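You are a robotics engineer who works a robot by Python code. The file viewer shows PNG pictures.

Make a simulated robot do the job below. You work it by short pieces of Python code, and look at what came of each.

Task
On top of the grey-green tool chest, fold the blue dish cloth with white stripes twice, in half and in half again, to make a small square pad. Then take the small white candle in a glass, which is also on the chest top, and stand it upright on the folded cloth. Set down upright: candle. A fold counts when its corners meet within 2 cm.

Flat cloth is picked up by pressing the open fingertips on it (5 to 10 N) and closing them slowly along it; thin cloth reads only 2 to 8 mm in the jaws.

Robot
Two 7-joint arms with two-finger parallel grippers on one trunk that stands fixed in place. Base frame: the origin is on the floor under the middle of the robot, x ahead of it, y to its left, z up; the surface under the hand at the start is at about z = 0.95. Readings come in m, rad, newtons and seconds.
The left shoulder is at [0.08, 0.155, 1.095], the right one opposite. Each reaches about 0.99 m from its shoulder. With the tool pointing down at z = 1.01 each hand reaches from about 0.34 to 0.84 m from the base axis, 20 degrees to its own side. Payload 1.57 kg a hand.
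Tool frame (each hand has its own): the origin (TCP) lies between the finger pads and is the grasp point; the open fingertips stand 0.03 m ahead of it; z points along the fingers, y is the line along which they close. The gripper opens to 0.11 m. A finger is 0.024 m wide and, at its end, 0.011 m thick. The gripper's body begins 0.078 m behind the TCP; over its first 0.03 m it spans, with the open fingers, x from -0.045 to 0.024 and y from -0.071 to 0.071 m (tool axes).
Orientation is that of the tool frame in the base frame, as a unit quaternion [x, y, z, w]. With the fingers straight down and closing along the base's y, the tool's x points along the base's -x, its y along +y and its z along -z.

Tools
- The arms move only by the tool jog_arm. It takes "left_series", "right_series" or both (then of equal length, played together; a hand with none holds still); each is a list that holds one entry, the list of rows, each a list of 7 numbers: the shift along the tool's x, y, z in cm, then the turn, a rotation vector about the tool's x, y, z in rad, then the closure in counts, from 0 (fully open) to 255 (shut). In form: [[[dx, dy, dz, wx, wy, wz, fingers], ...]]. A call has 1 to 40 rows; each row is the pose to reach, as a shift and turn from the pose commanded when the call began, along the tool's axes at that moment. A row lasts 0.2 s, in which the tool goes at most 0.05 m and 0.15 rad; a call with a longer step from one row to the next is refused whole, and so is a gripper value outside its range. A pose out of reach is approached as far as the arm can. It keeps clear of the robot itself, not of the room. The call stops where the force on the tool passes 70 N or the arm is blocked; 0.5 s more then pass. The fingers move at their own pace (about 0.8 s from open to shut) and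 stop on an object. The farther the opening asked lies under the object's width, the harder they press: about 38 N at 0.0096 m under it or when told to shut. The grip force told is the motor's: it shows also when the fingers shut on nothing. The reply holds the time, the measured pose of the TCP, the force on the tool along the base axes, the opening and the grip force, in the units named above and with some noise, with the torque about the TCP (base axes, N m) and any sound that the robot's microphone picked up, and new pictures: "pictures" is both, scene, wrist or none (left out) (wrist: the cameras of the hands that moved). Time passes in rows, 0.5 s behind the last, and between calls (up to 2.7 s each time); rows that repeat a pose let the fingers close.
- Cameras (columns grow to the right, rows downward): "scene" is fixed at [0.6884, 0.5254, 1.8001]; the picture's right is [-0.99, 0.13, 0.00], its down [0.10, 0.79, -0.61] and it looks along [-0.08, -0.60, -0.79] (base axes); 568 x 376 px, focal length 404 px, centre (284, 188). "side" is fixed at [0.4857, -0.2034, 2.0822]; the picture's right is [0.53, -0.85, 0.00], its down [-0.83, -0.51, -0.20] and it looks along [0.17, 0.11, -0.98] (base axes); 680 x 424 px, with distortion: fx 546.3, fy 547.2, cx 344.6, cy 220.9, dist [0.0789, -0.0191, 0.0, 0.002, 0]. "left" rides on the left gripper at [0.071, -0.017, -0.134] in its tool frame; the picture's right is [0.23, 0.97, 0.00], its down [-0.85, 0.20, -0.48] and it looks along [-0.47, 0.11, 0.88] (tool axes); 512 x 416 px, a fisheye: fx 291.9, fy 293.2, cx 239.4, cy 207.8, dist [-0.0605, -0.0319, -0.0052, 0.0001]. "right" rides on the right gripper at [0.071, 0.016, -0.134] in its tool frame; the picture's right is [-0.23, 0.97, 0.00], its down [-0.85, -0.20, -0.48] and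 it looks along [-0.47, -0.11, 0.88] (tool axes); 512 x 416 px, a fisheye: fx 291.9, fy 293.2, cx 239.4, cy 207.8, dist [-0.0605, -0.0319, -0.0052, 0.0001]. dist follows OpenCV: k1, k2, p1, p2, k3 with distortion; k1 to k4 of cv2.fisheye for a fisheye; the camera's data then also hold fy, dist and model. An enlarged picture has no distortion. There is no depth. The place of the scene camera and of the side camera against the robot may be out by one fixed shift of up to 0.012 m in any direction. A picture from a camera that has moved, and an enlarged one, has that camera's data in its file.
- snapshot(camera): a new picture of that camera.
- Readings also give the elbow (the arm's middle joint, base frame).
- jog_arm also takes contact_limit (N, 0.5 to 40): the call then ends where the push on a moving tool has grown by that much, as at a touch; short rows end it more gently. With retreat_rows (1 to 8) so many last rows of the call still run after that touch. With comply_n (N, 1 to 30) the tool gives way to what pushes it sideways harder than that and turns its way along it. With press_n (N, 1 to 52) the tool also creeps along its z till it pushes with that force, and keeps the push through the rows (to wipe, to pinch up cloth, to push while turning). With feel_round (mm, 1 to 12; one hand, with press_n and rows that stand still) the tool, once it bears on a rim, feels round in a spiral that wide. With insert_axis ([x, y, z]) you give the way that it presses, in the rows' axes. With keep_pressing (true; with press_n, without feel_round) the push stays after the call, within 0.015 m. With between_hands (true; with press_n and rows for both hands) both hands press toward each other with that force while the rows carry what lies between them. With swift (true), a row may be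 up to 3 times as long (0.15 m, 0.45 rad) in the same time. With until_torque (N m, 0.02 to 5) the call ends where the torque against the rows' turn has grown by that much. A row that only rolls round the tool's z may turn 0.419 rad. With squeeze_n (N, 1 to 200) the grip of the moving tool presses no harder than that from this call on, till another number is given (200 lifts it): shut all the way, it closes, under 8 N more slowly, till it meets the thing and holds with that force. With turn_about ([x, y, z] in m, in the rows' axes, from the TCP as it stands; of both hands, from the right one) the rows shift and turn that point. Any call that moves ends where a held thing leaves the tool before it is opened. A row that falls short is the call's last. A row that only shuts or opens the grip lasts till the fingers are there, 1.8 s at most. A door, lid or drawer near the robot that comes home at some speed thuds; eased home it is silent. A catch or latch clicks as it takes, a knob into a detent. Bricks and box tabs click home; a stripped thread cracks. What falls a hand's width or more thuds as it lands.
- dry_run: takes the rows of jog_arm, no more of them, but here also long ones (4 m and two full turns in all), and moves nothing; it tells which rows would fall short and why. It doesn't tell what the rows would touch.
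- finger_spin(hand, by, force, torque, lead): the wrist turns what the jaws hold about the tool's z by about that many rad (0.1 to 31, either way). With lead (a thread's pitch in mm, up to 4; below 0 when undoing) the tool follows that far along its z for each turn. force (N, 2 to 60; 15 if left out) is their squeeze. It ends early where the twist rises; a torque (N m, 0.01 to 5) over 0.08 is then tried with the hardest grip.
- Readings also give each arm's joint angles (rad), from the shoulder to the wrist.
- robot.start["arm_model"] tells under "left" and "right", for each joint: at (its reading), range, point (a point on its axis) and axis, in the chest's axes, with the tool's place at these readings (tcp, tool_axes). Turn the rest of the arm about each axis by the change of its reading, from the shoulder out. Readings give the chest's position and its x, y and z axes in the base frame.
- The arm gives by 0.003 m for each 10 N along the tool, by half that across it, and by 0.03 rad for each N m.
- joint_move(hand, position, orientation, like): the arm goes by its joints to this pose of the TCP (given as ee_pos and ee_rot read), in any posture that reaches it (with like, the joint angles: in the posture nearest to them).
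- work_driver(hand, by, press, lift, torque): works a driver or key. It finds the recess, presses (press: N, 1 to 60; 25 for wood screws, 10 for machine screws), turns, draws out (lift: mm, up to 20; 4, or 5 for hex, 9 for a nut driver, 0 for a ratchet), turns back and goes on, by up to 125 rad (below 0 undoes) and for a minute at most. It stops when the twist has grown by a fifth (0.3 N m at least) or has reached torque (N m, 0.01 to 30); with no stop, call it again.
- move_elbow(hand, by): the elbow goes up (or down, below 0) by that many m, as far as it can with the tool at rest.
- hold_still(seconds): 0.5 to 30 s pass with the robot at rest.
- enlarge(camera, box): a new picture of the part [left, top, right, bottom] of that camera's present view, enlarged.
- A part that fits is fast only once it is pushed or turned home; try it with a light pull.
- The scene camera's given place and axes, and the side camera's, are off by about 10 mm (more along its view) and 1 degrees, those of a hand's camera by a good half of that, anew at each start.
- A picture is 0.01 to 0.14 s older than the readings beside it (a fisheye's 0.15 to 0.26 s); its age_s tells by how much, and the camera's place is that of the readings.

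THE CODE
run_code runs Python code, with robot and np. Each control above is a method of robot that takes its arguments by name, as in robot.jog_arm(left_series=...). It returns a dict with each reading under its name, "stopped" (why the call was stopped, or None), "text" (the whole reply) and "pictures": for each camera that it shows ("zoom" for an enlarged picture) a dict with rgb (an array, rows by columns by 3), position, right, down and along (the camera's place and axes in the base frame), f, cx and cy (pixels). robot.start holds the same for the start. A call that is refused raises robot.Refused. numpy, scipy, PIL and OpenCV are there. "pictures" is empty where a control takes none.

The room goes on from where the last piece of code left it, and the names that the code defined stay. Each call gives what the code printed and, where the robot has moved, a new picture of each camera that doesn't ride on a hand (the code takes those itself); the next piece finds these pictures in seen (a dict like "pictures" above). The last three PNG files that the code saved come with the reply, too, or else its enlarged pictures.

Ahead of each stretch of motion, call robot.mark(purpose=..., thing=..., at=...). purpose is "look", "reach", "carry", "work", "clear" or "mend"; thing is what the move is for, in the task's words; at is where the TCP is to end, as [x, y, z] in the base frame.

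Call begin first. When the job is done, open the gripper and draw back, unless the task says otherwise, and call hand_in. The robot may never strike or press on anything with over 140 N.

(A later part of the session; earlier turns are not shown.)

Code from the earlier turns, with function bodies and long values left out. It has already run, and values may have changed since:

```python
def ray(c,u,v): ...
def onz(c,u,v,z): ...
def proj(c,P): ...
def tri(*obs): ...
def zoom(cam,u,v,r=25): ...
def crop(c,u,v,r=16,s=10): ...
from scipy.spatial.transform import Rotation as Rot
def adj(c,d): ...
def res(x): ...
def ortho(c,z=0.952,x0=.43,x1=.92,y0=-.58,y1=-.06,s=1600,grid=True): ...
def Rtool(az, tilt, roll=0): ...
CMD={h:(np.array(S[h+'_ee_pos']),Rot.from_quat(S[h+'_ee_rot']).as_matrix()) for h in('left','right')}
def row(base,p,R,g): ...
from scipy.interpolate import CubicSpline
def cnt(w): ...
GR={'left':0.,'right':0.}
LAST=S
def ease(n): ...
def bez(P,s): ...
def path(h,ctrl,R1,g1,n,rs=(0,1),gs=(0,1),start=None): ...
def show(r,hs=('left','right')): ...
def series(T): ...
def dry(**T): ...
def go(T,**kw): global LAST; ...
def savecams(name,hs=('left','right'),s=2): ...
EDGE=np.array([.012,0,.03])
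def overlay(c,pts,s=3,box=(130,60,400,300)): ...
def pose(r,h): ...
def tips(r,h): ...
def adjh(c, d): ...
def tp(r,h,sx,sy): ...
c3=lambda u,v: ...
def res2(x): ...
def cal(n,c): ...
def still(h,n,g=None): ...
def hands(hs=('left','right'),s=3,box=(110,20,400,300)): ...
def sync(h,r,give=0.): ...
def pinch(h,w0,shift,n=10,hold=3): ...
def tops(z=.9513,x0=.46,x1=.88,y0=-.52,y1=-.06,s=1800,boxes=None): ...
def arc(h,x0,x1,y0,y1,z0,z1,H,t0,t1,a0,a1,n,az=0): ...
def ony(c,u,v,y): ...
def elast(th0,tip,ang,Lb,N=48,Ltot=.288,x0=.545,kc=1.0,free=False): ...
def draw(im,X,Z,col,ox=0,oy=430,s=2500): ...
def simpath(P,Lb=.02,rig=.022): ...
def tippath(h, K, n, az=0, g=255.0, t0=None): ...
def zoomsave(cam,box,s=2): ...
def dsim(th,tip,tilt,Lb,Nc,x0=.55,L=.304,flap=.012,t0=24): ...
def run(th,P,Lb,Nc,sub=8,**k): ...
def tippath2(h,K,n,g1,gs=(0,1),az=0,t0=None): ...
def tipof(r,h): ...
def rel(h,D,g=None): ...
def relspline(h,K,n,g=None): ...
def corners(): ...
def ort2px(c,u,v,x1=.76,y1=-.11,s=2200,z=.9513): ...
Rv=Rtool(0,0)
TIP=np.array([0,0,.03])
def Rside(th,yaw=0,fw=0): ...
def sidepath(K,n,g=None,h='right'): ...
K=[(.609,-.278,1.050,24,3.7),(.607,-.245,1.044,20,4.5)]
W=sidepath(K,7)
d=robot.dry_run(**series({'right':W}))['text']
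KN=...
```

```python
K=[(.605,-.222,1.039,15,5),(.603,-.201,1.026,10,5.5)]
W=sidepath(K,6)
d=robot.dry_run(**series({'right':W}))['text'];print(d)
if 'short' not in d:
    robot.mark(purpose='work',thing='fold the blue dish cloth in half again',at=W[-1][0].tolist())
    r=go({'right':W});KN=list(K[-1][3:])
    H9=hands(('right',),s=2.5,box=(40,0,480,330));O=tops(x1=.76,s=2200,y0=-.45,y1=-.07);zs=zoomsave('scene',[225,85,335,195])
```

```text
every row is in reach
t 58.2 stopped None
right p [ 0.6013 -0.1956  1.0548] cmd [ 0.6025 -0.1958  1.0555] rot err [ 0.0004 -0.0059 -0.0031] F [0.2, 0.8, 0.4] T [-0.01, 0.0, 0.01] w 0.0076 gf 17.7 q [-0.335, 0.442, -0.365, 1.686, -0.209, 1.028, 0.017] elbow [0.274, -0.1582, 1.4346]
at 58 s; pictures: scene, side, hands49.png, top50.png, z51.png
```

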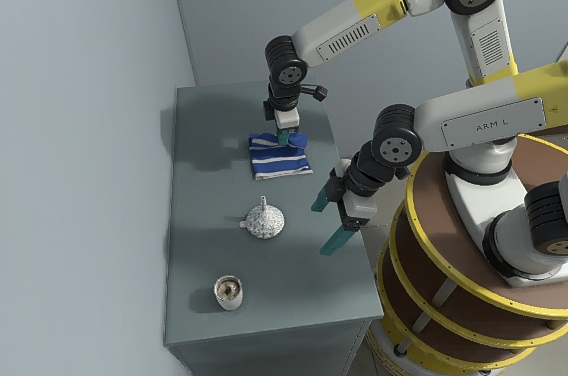

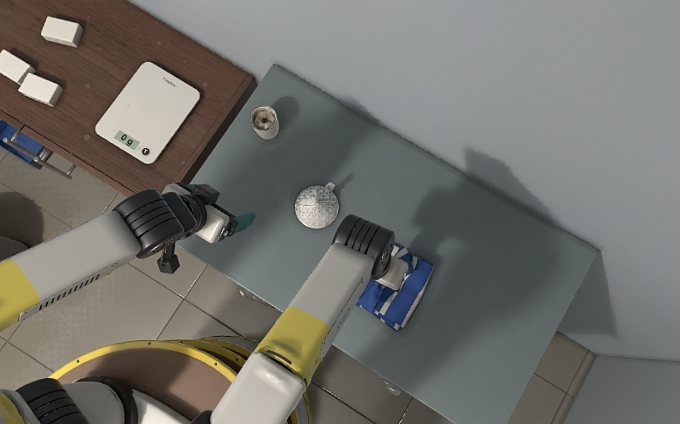

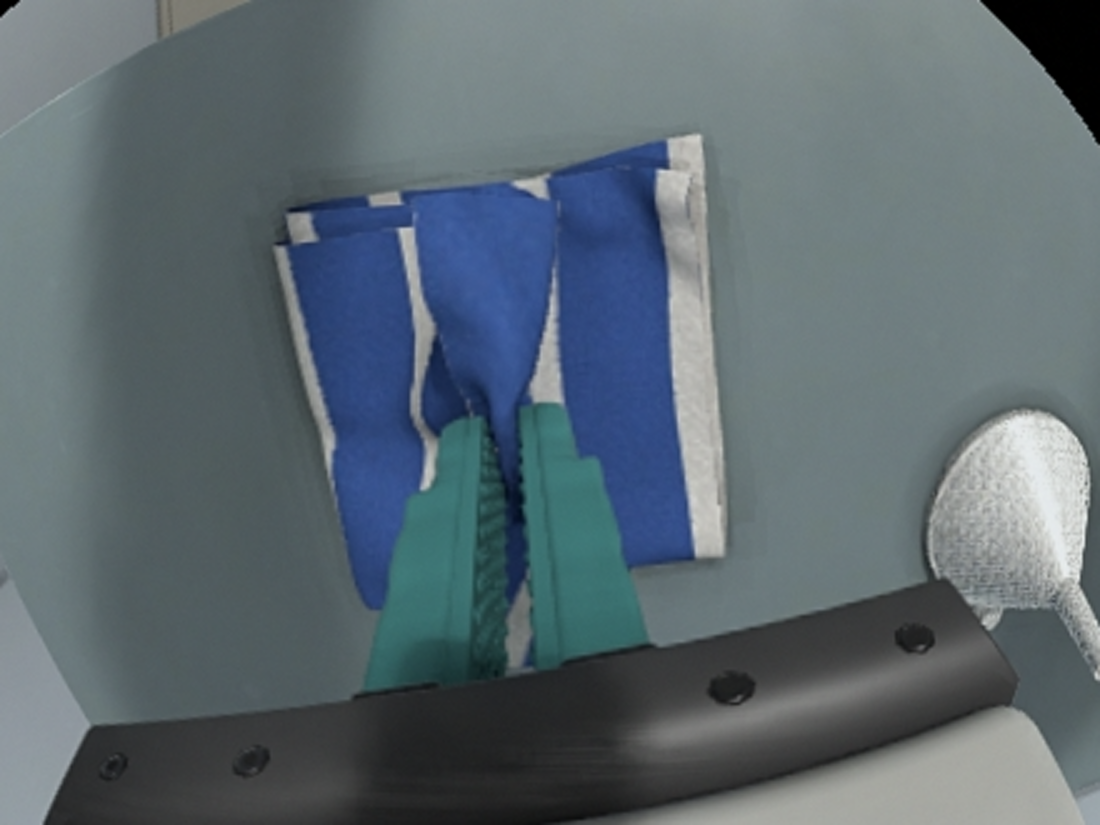

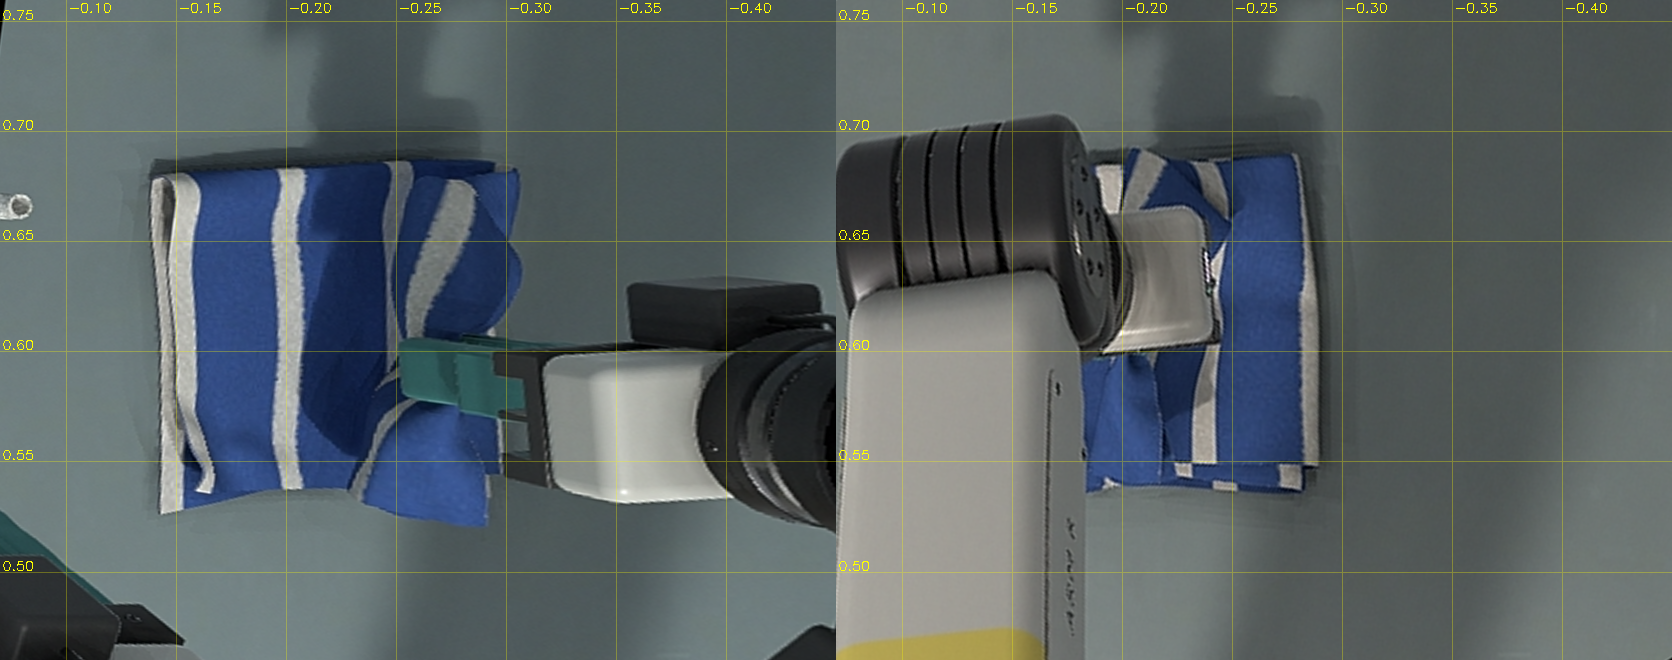

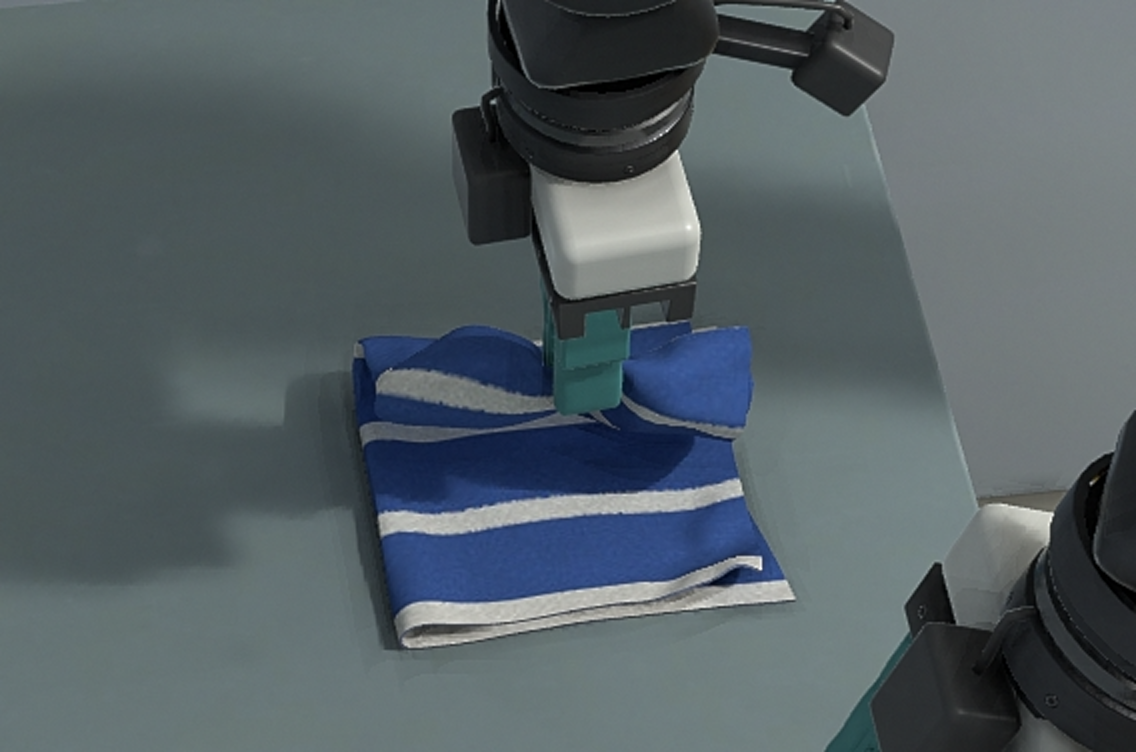

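```python
K=[(.602,-.189,.998,5,5.8),(.6015,-.186,.970,0,6)]
W=sidepath(K,7)
W+=[(W[-1][0],W[-1][1],cnt(.035))]
d=robot.dry_run(**series({'right':W}))['text'];print(d)
if 'short' not in d:
    robot.mark(purpose='work',thing='lay down the end of the blue dish cloth',at=W[-1][0].tolist())
    r=go({'right':W});KN=list(K[-1][3:])
    H9=hands(('right',),s=2.5,box=(40,0,480,330));O=tops(x1=.73,x0=.48,s=2800,y0=-.36,y1=-.07);zs=zoomsave('scene',[235,115,325,190])
```

```text
every row is in reach
t 60.5 stopped None
right p [ 0.6012 -0.1856  0.9971] cmd [ 0.6015 -0.186   1.    ] rot err [ 0.0002 -0.004   0.0033] F [-1.3, -1.5, -0.6] T [0.0, 0.01, -0.01] w 0.0343 gf 0.1 q [-0.195, 0.496, -0.279, 1.737, -0.037, 0.911, -0.136] elbow [0.2961, -0.1735, 1.4199]
at 61 s; pictures: scene, side, hands52.png, top53.png, z54.png
```

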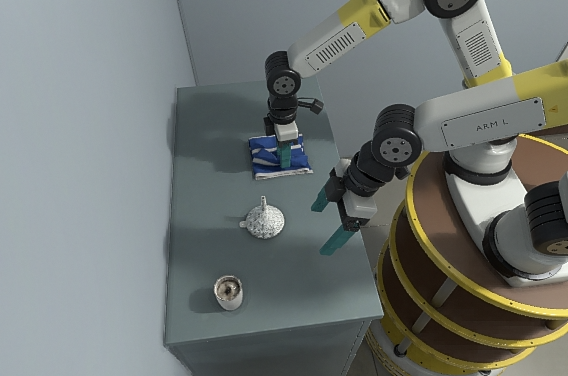

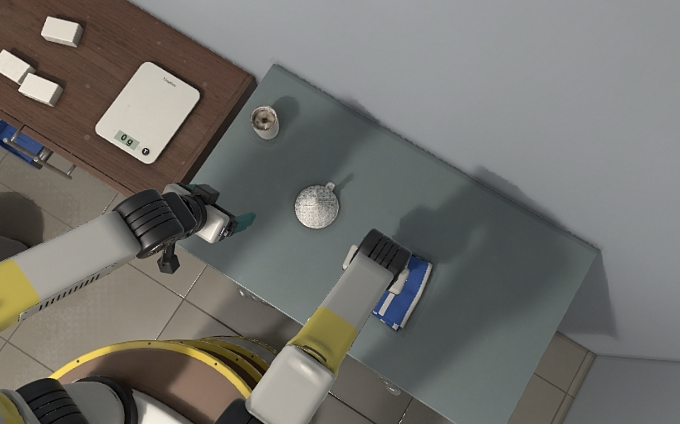

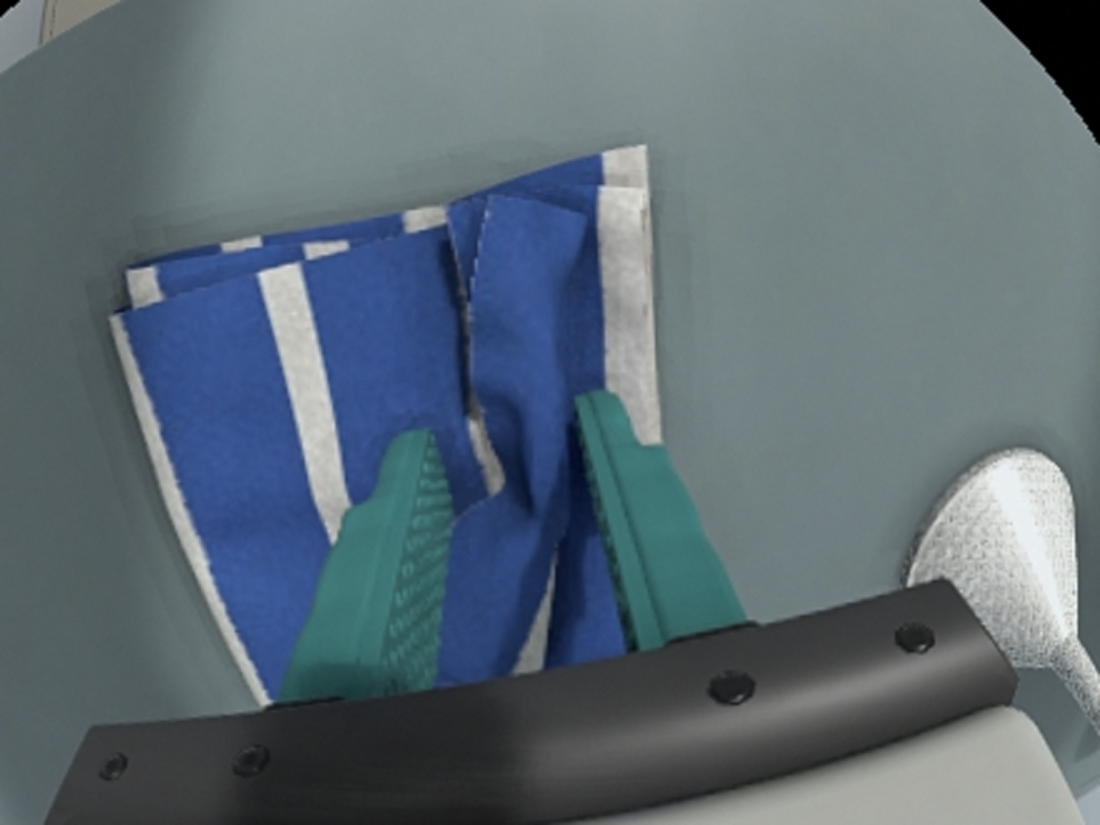

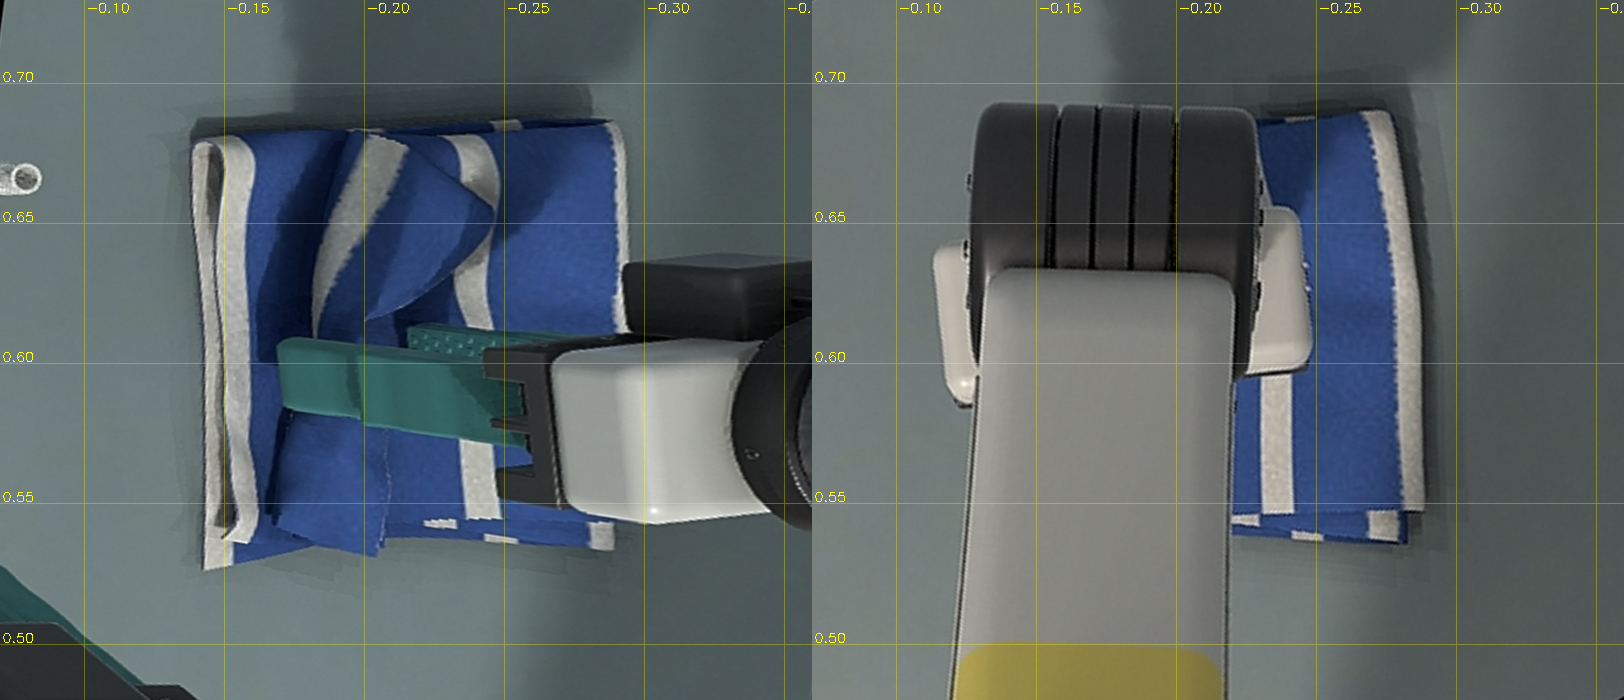

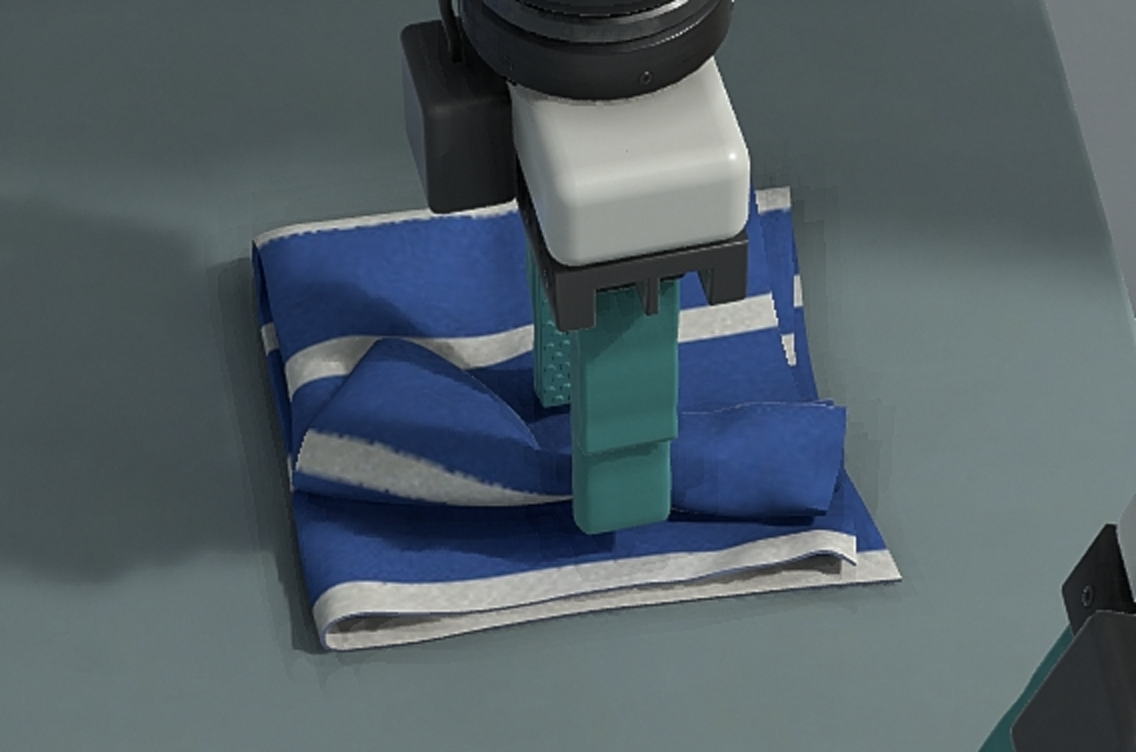

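```python
Rs=Rtool(-86,4);g96=cnt(.096)
ps=np.array([.611,-.238,.992])-Rs@EDGE
W=path('right',[[.6015,-.186,1.05],[.606,-.22,1.045],ps],Rs,g96,20,rs=(.08,1),gs=(.3,.9))
print(np.array([w[0] for w in W])[::2])
d=robot.dry_run(**series({'right':W}))['text'];print(d)
if 'short' not in d:
    robot.mark(purpose='reach',thing='turned-back end of the blue dish cloth',at=W[-1][0].tolist())
    r=go({'right':W})
    H10=hands(('right',),s=2.5,box=(40,0,480,330));O=tops(x1=.73,x0=.48,s=2800,y0=-.36,y1=-.07);zs=zoomsave('scene',[235,115,325,190])
```

```text
[[ 0.6015 -0.186   1.0006]
 [ 0.6015 -0.1861  1.0051]
 [ 0.6016 -0.187   1.0137]
 [ 0.6021 -0.1903  1.025 ]
 [ 0.6033 -0.199   1.0356]
 [ 0.6055 -0.2129  1.0388]
 [ 0.6077 -0.2263  1.0357]
 [ 0.6095 -0.2367  1.0305]
 [ 0.6109 -0.2438  1.0258]
 [ 0.6116 -0.2474  1.0231]]
every row is in reach
t 64.7 stopped None
right p [ 0.6113 -0.2471  1.0211] cmd [ 0.6117 -0.2479  1.0228] rot err [ 0.0005 -0.0017  0.0039] F [0.1, -0.4, 0.4] T [0.02, 0.01, -0.01] w 0.0956 gf 0.1 q [-0.405, 0.56, -0.7, 1.658, 0.154, 0.981, 1.21] elbow [0.3051, -0.1364, 1.4161]
at 65 s; pictures: scene, side, hands55.png, top56.png, z57.png
```

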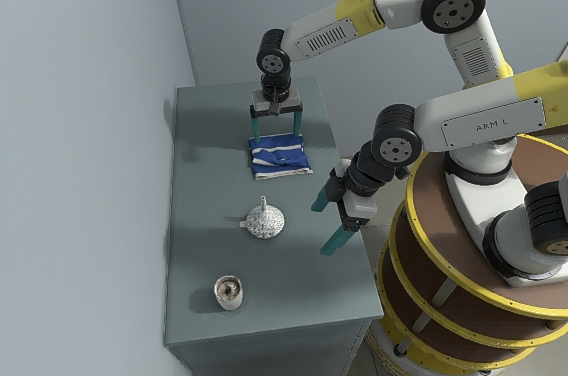

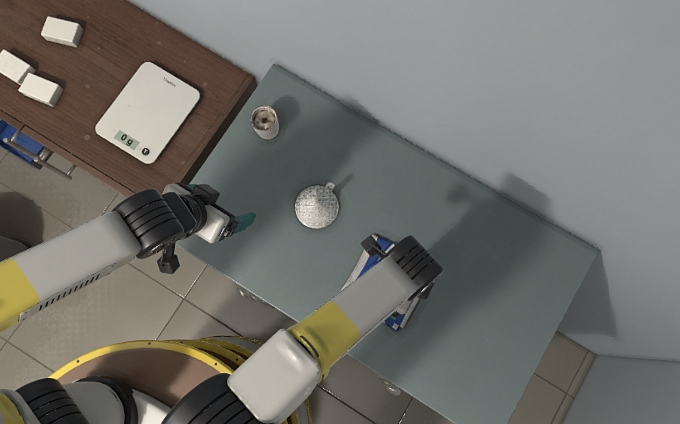

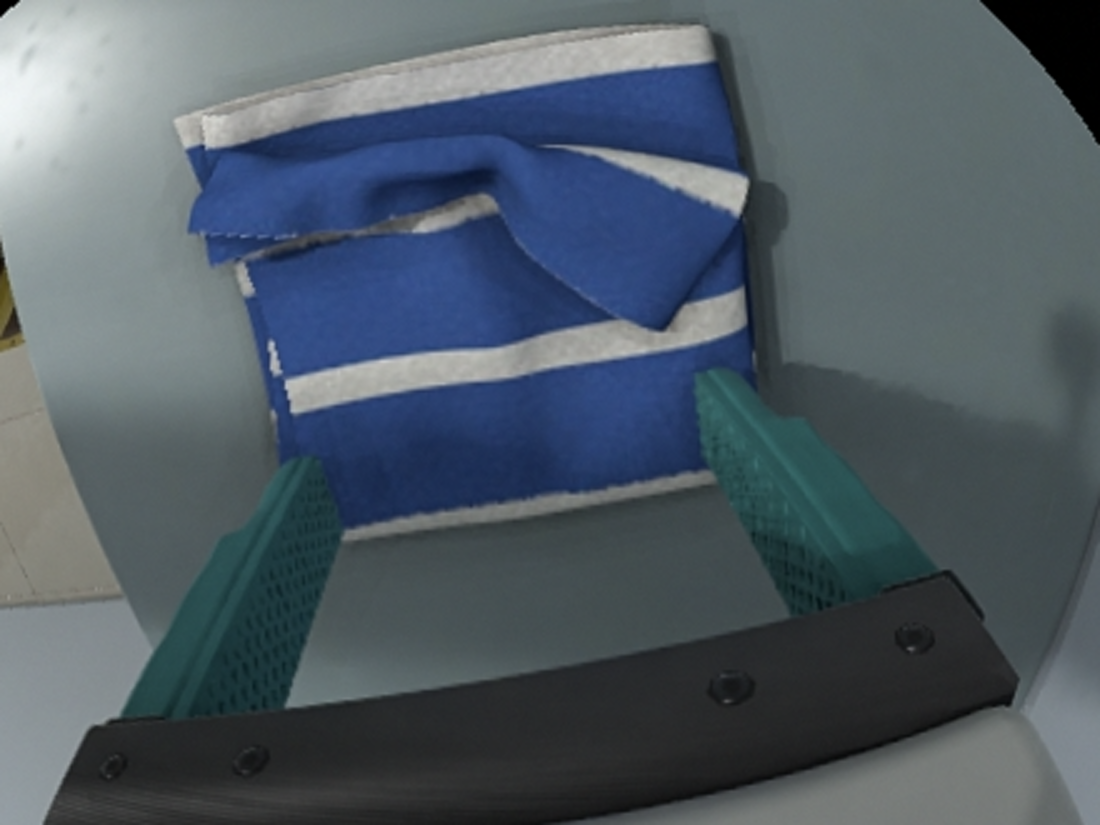

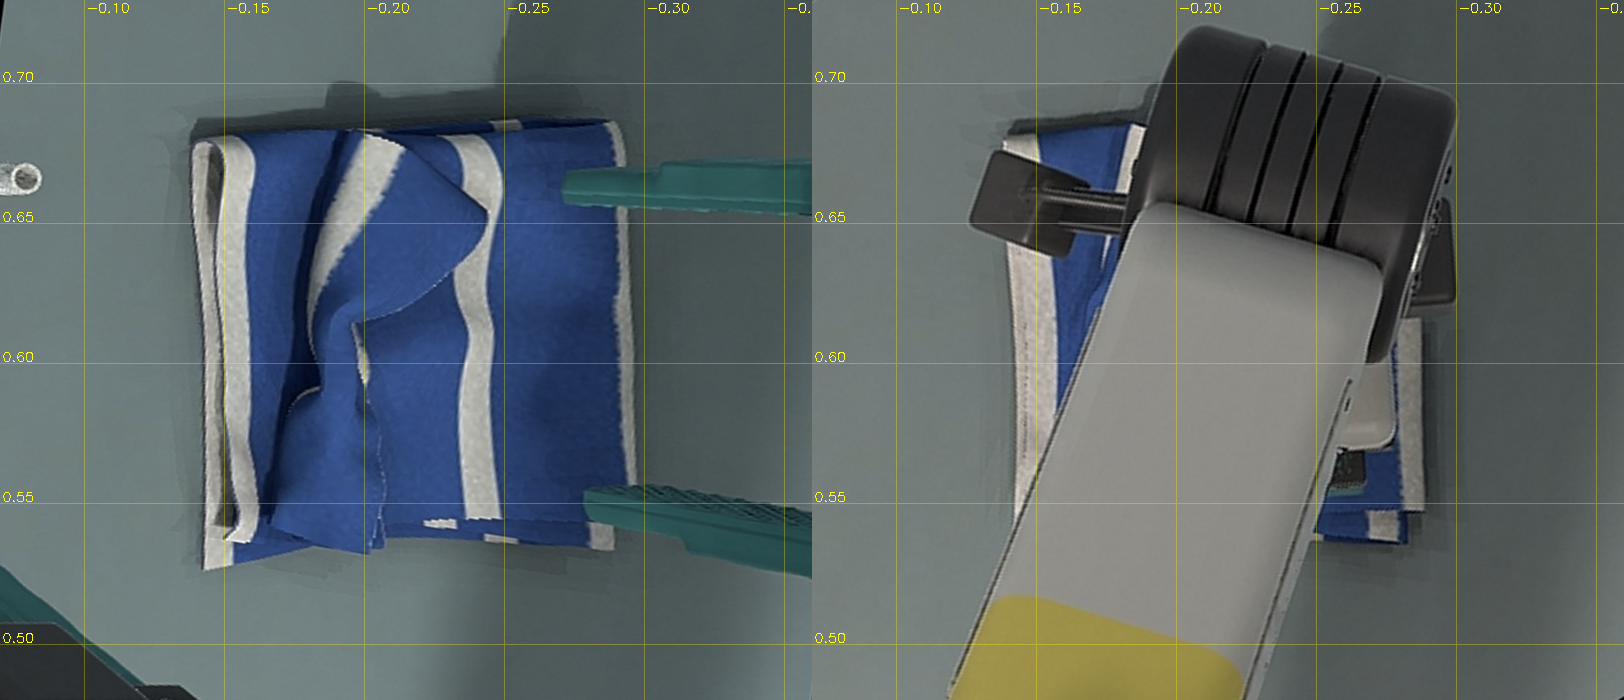

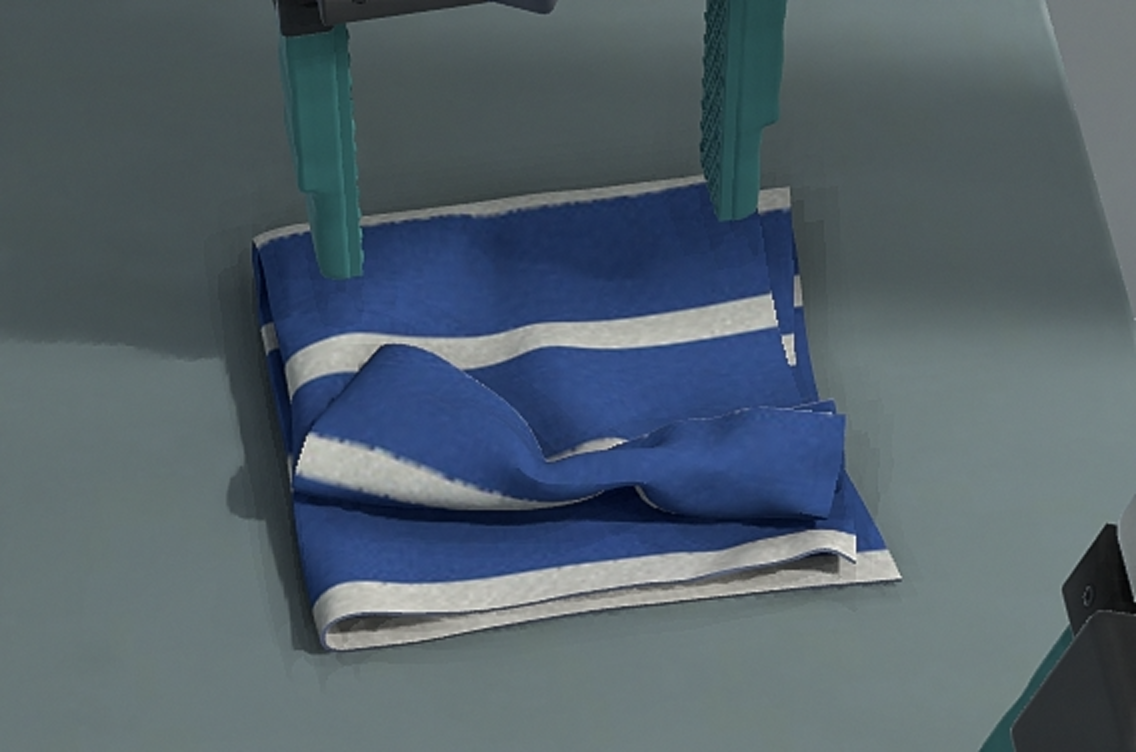

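```python
Hc=cal('right',H10['right'])
hp=lambda u,v:(40+u/2.5,v/2.5)
for n,a_,b_ in [('far tip',(663,329),(385,345)),('near top corner',(189,231),(845,415)),('near 2nd corner',(211,264),(834,402)),
  ('stripe6 far a',(749,180),(296,474)),('stripe6 far b',(739,216),(309,430)),('notch',(495,197),(546,461)),
  ('stripe5 near a',(286,378),(778,326)),('stripe5 near b',(291,414),(773,293)),('stripe5 far',(744,290),(292,395)),('N4',(175,119),(902,580)),('N3',(202,116),(857,565)),('near crest',(215,157),(826,516))]:
    P,e=tri((Hc,*hp(*a_)),(zs,b_[0]/2,b_[1]/2));print(n,P,round(e[0],4))
print(tips(LAST,'right'))
```

```text
far tip [ 0.656  -0.229   0.9692] 0.0017
near top corner [ 0.5384 -0.1789  0.9764] 0.0019
near 2nd corner [ 0.5391 -0.1905  0.9687] 0.0019
stripe6 far a [ 0.684  -0.1891  0.9665] 0.0021
stripe6 far b [ 0.6788 -0.1985  0.9723] 0.0015
notch [ 0.6169 -0.1896  0.9593] 0.0015
stripe5 near a [ 0.5472 -0.2324  0.9549] 0.0018
stripe5 near b [ 0.5466 -0.2433  0.9567] 0.0014
stripe5 far [ 0.6824 -0.2221  0.961 ] 0.0019
N4 [ 0.5283 -0.1438  0.9481] 0.0025
N3 [ 0.5397 -0.1465  0.9535] 0.002
near crest [ 0.5447 -0.1605  0.9588] 0.0006
[array([ 0.6583, -0.2337,  0.9904]), array([ 0.563 , -0.2408,  0.9903]), array([ 0.6601, -0.2576,  0.9921]), array([ 0.5647, -0.2646,  0.9919])]
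at 65 s; pictures: none, as the robot has not moved
```

```python
def edgepath(K,n,R=None,g=None,h='right',gs=(0,.4)):
    p,R0=CMD[h];R=R0 if R is None else R;K=np.array([p+R0@EDGE]+K,float)
    d=np.r_[0,np.cumsum(np.linalg.norm(np.diff(K,axis=0),axis=1))]
    from scipy.interpolate import PchipInterpolator
    cs=PchipInterpolator(d/d[-1],K);g0=GR[h];g=g0 if g is None else g
    return [(cs(e)-R@EDGE,R,g0+(g-g0)*float(np.clip((e-gs[0])/(gs[1]-gs[0]),0,1))) for e in ease(n)]
W=edgepath([[.603,-.238,.976],[.602,-.232,.9675],[.601,-.212,.9665],[.600,-.186,.9675]],13,g=cnt(.084),gs=(0,.1))
print(np.array([w[0]+Rs@EDGE for w in W]))
robot.mark(purpose='work',thing='smooth out the end of the blue dish cloth',at=W[-1][0].tolist())
r=go({'right':W});print(tipof(r,'right'))
H10=hands(('right',),s=2.5,box=(40,0,480,330));zs=zoomsave('scene',[235,115,325,190])
```

```text
[[ 0.6103 -0.238   0.991 ]
 [ 0.6083 -0.238   0.988 ]
 [ 0.6056 -0.238   0.9834]
 [ 0.6033 -0.238   0.9775]
 [ 0.6023 -0.2353  0.9699]
 [ 0.6017 -0.2284  0.9671]
 [ 0.6013 -0.2191  0.9666]
 [ 0.6009 -0.21    0.9665]
 [ 0.6006 -0.2021  0.9666]
 [ 0.6003 -0.1953  0.9669]
 [ 0.6001 -0.1903  0.9672]
 [ 0.6    -0.1871  0.9674]
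 [ 0.6    -0.186   0.9675]]
t 67.4 stopped None
right p [ 0.5996 -0.1962  0.9975] cmd [ 0.6007 -0.1959  0.9983] rot err [ 0.0019 -0.0002  0.0038] F [-0.5, 0.2, -0.5] T [0.01, -0.02, 0.0] w 0.0837 gf 0.3 q [-0.497, 0.574, -0.689, 1.744, 0.159, 0.908, 1.3] elbow [0.3034, -0.113, 1.42]
[ 0.5989 -0.1863  0.9668]
at 68 s; pictures: scene, side, hands58.png, z59.png
```

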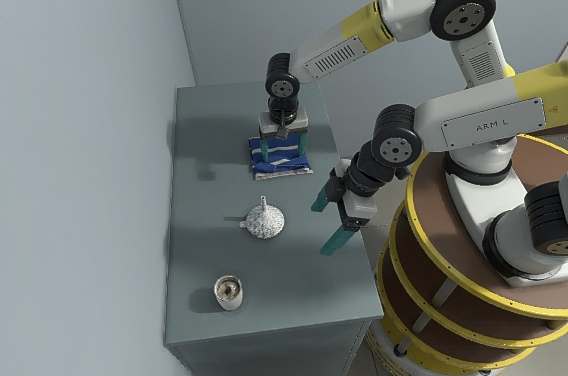

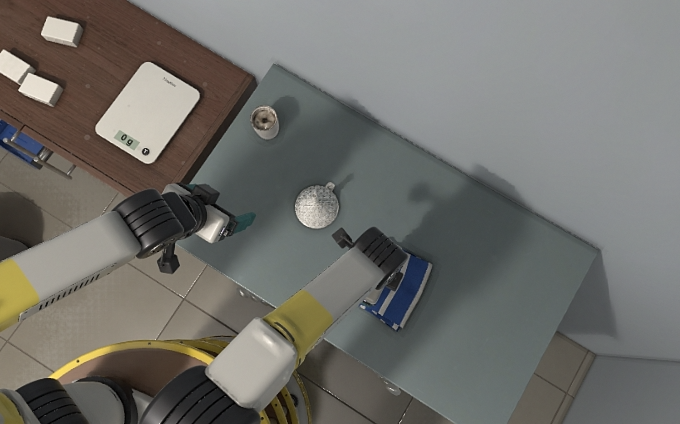

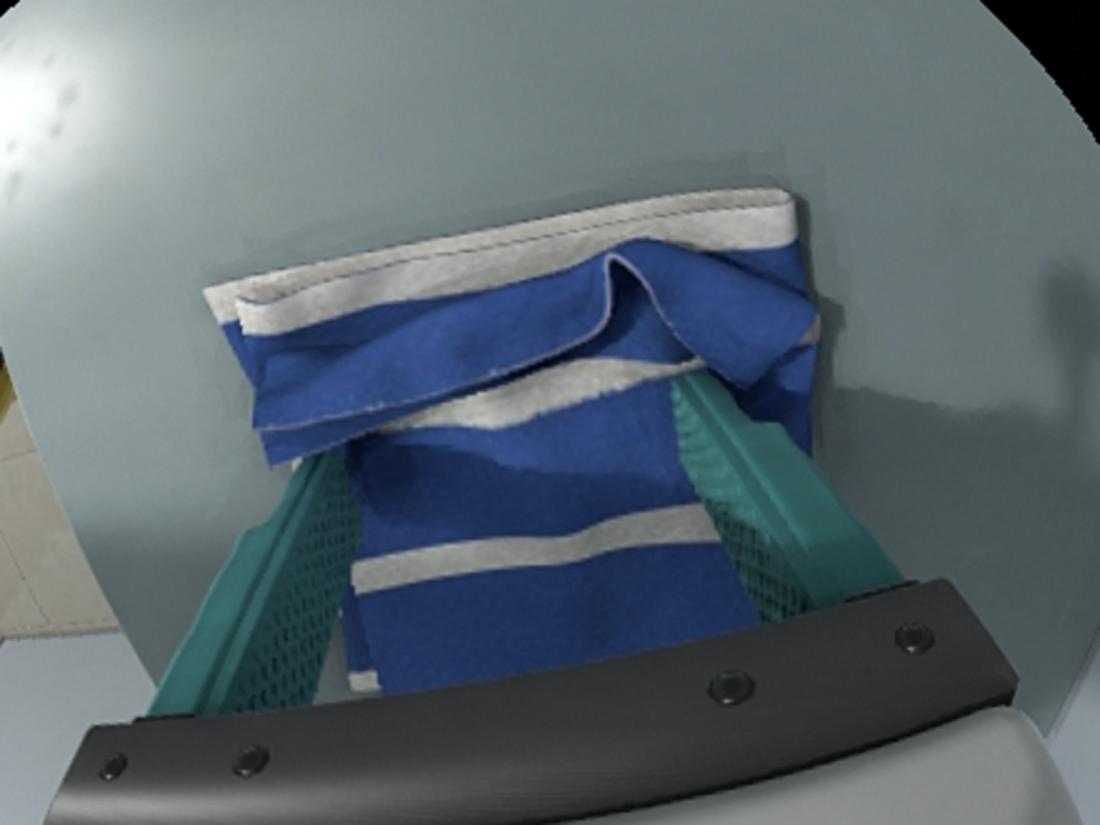

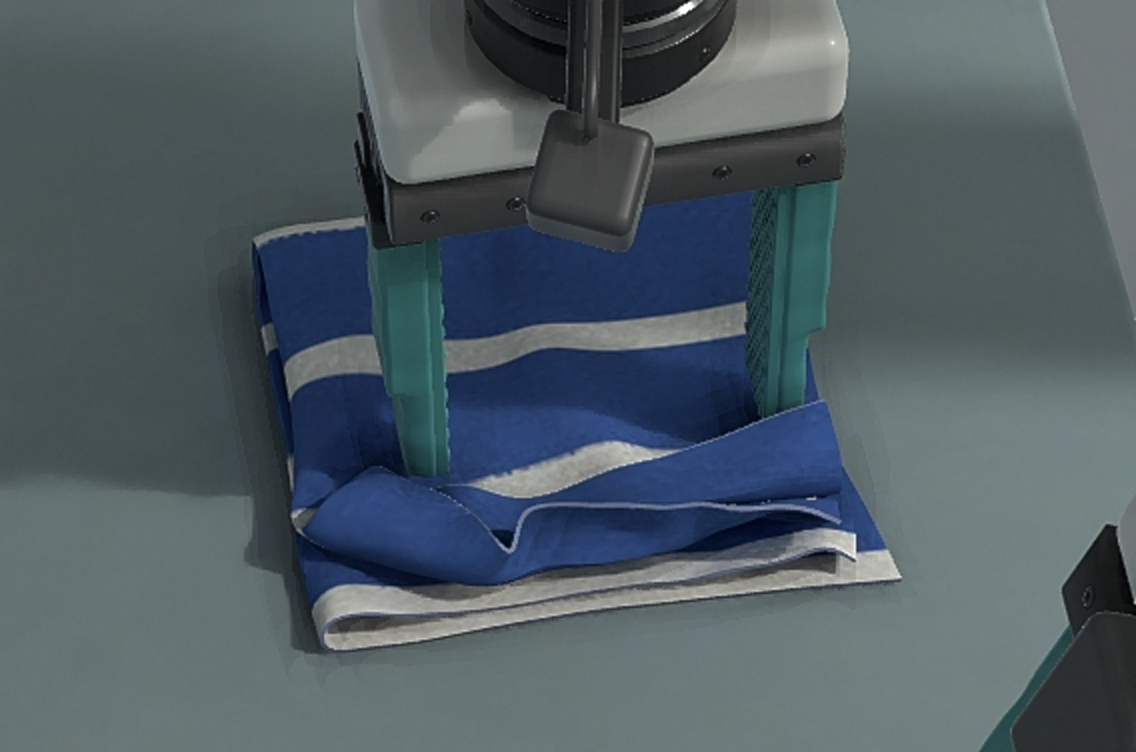

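```python
W=edgepath([[.603,-.172,.9685],[.604,-.157,.9705]],7,g=cnt(.096),gs=(0,.05))
robot.mark(purpose='work',thing='smooth out the end of the blue dish cloth',at=W[-1][0].tolist())
r=go({'right':W});print(tipof(r,'right'))
H10=hands(('right',),s=2.5,box=(40,0,480,330));zs=zoomsave('scene',[235,115,325,190])
```

```text
t 70.0 stopped None
right p [ 0.605  -0.1661  0.9998] cmd [ 0.6047 -0.1669  1.0013] rot err [-0.0009 -0.0003  0.0024] F [0.1, 0.3, 1.2] T [-0.01, 0.01, 0.01] w 0.0956 gf 0.1 q [-0.546, 0.588, -0.682, 1.726, 0.161, 0.925, 1.356] elbow [0.2996, -0.1001, 1.4196]
[ 0.6043 -0.1563  0.969 ]
at 70 s; pictures: scene, side, hands60.png, z61.png
```

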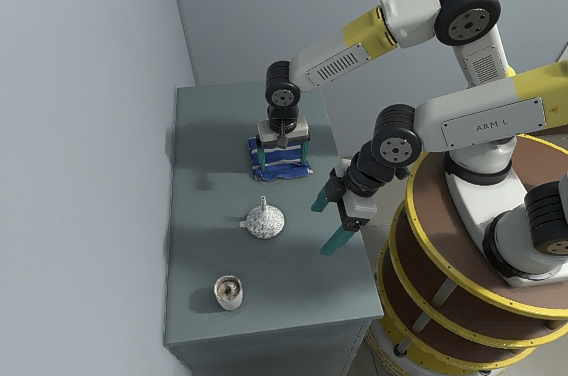

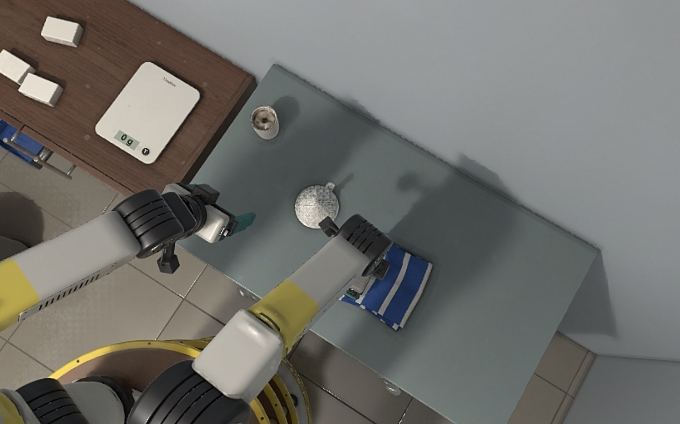

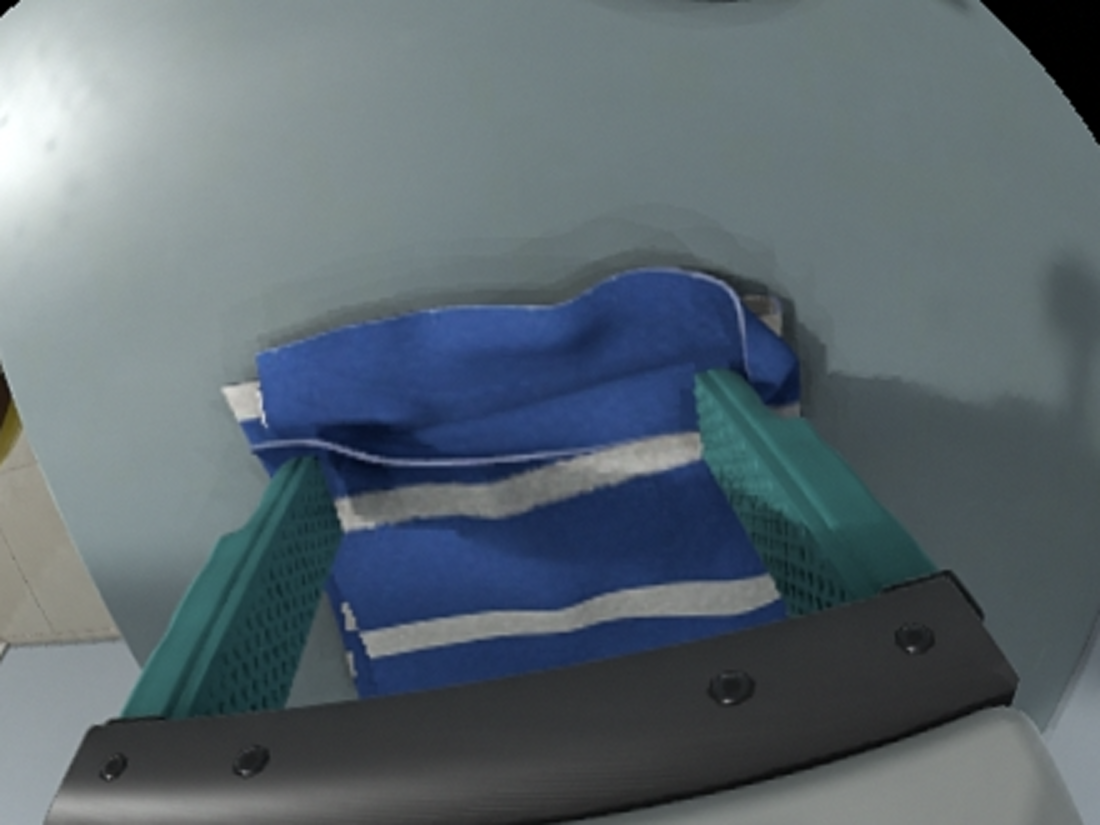

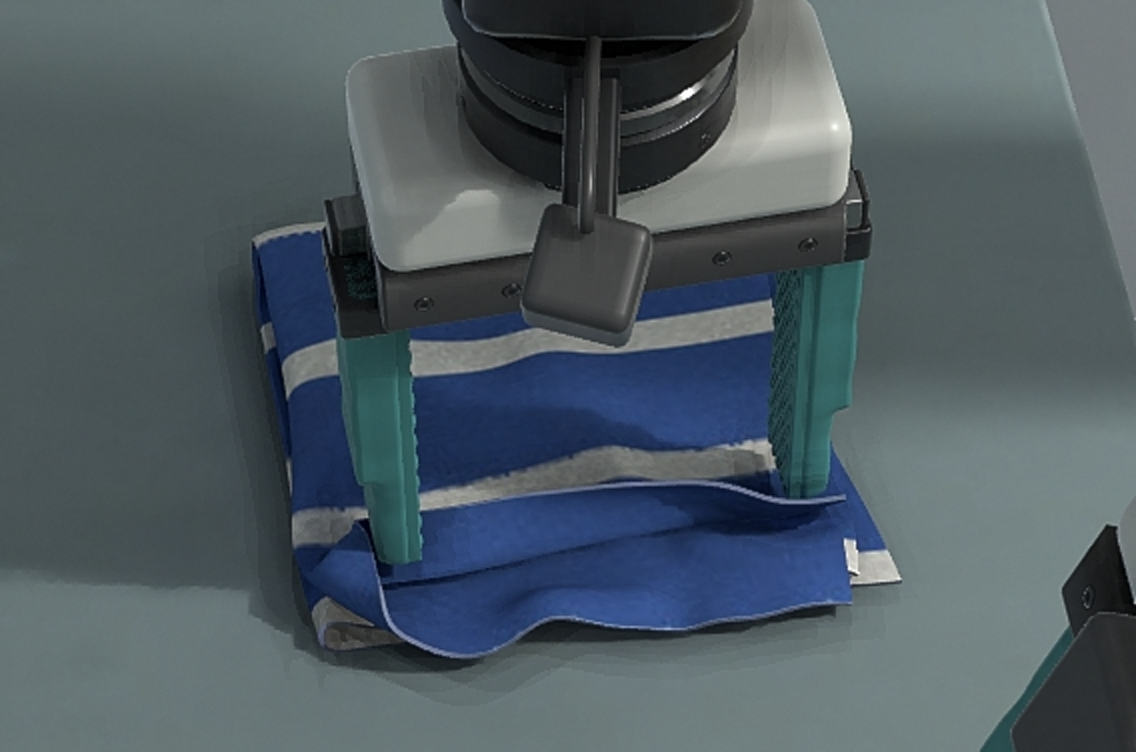

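```python
za=zoomsave('right',[250,80,390,220],s=2);zb=zoomsave('right',[110,110,270,240],s=2);zc=zoomsave('scene',[245,155,315,190],s=2.5)
```

```text
at 70 s; pictures: z62.png, z63.png, z64.png
```

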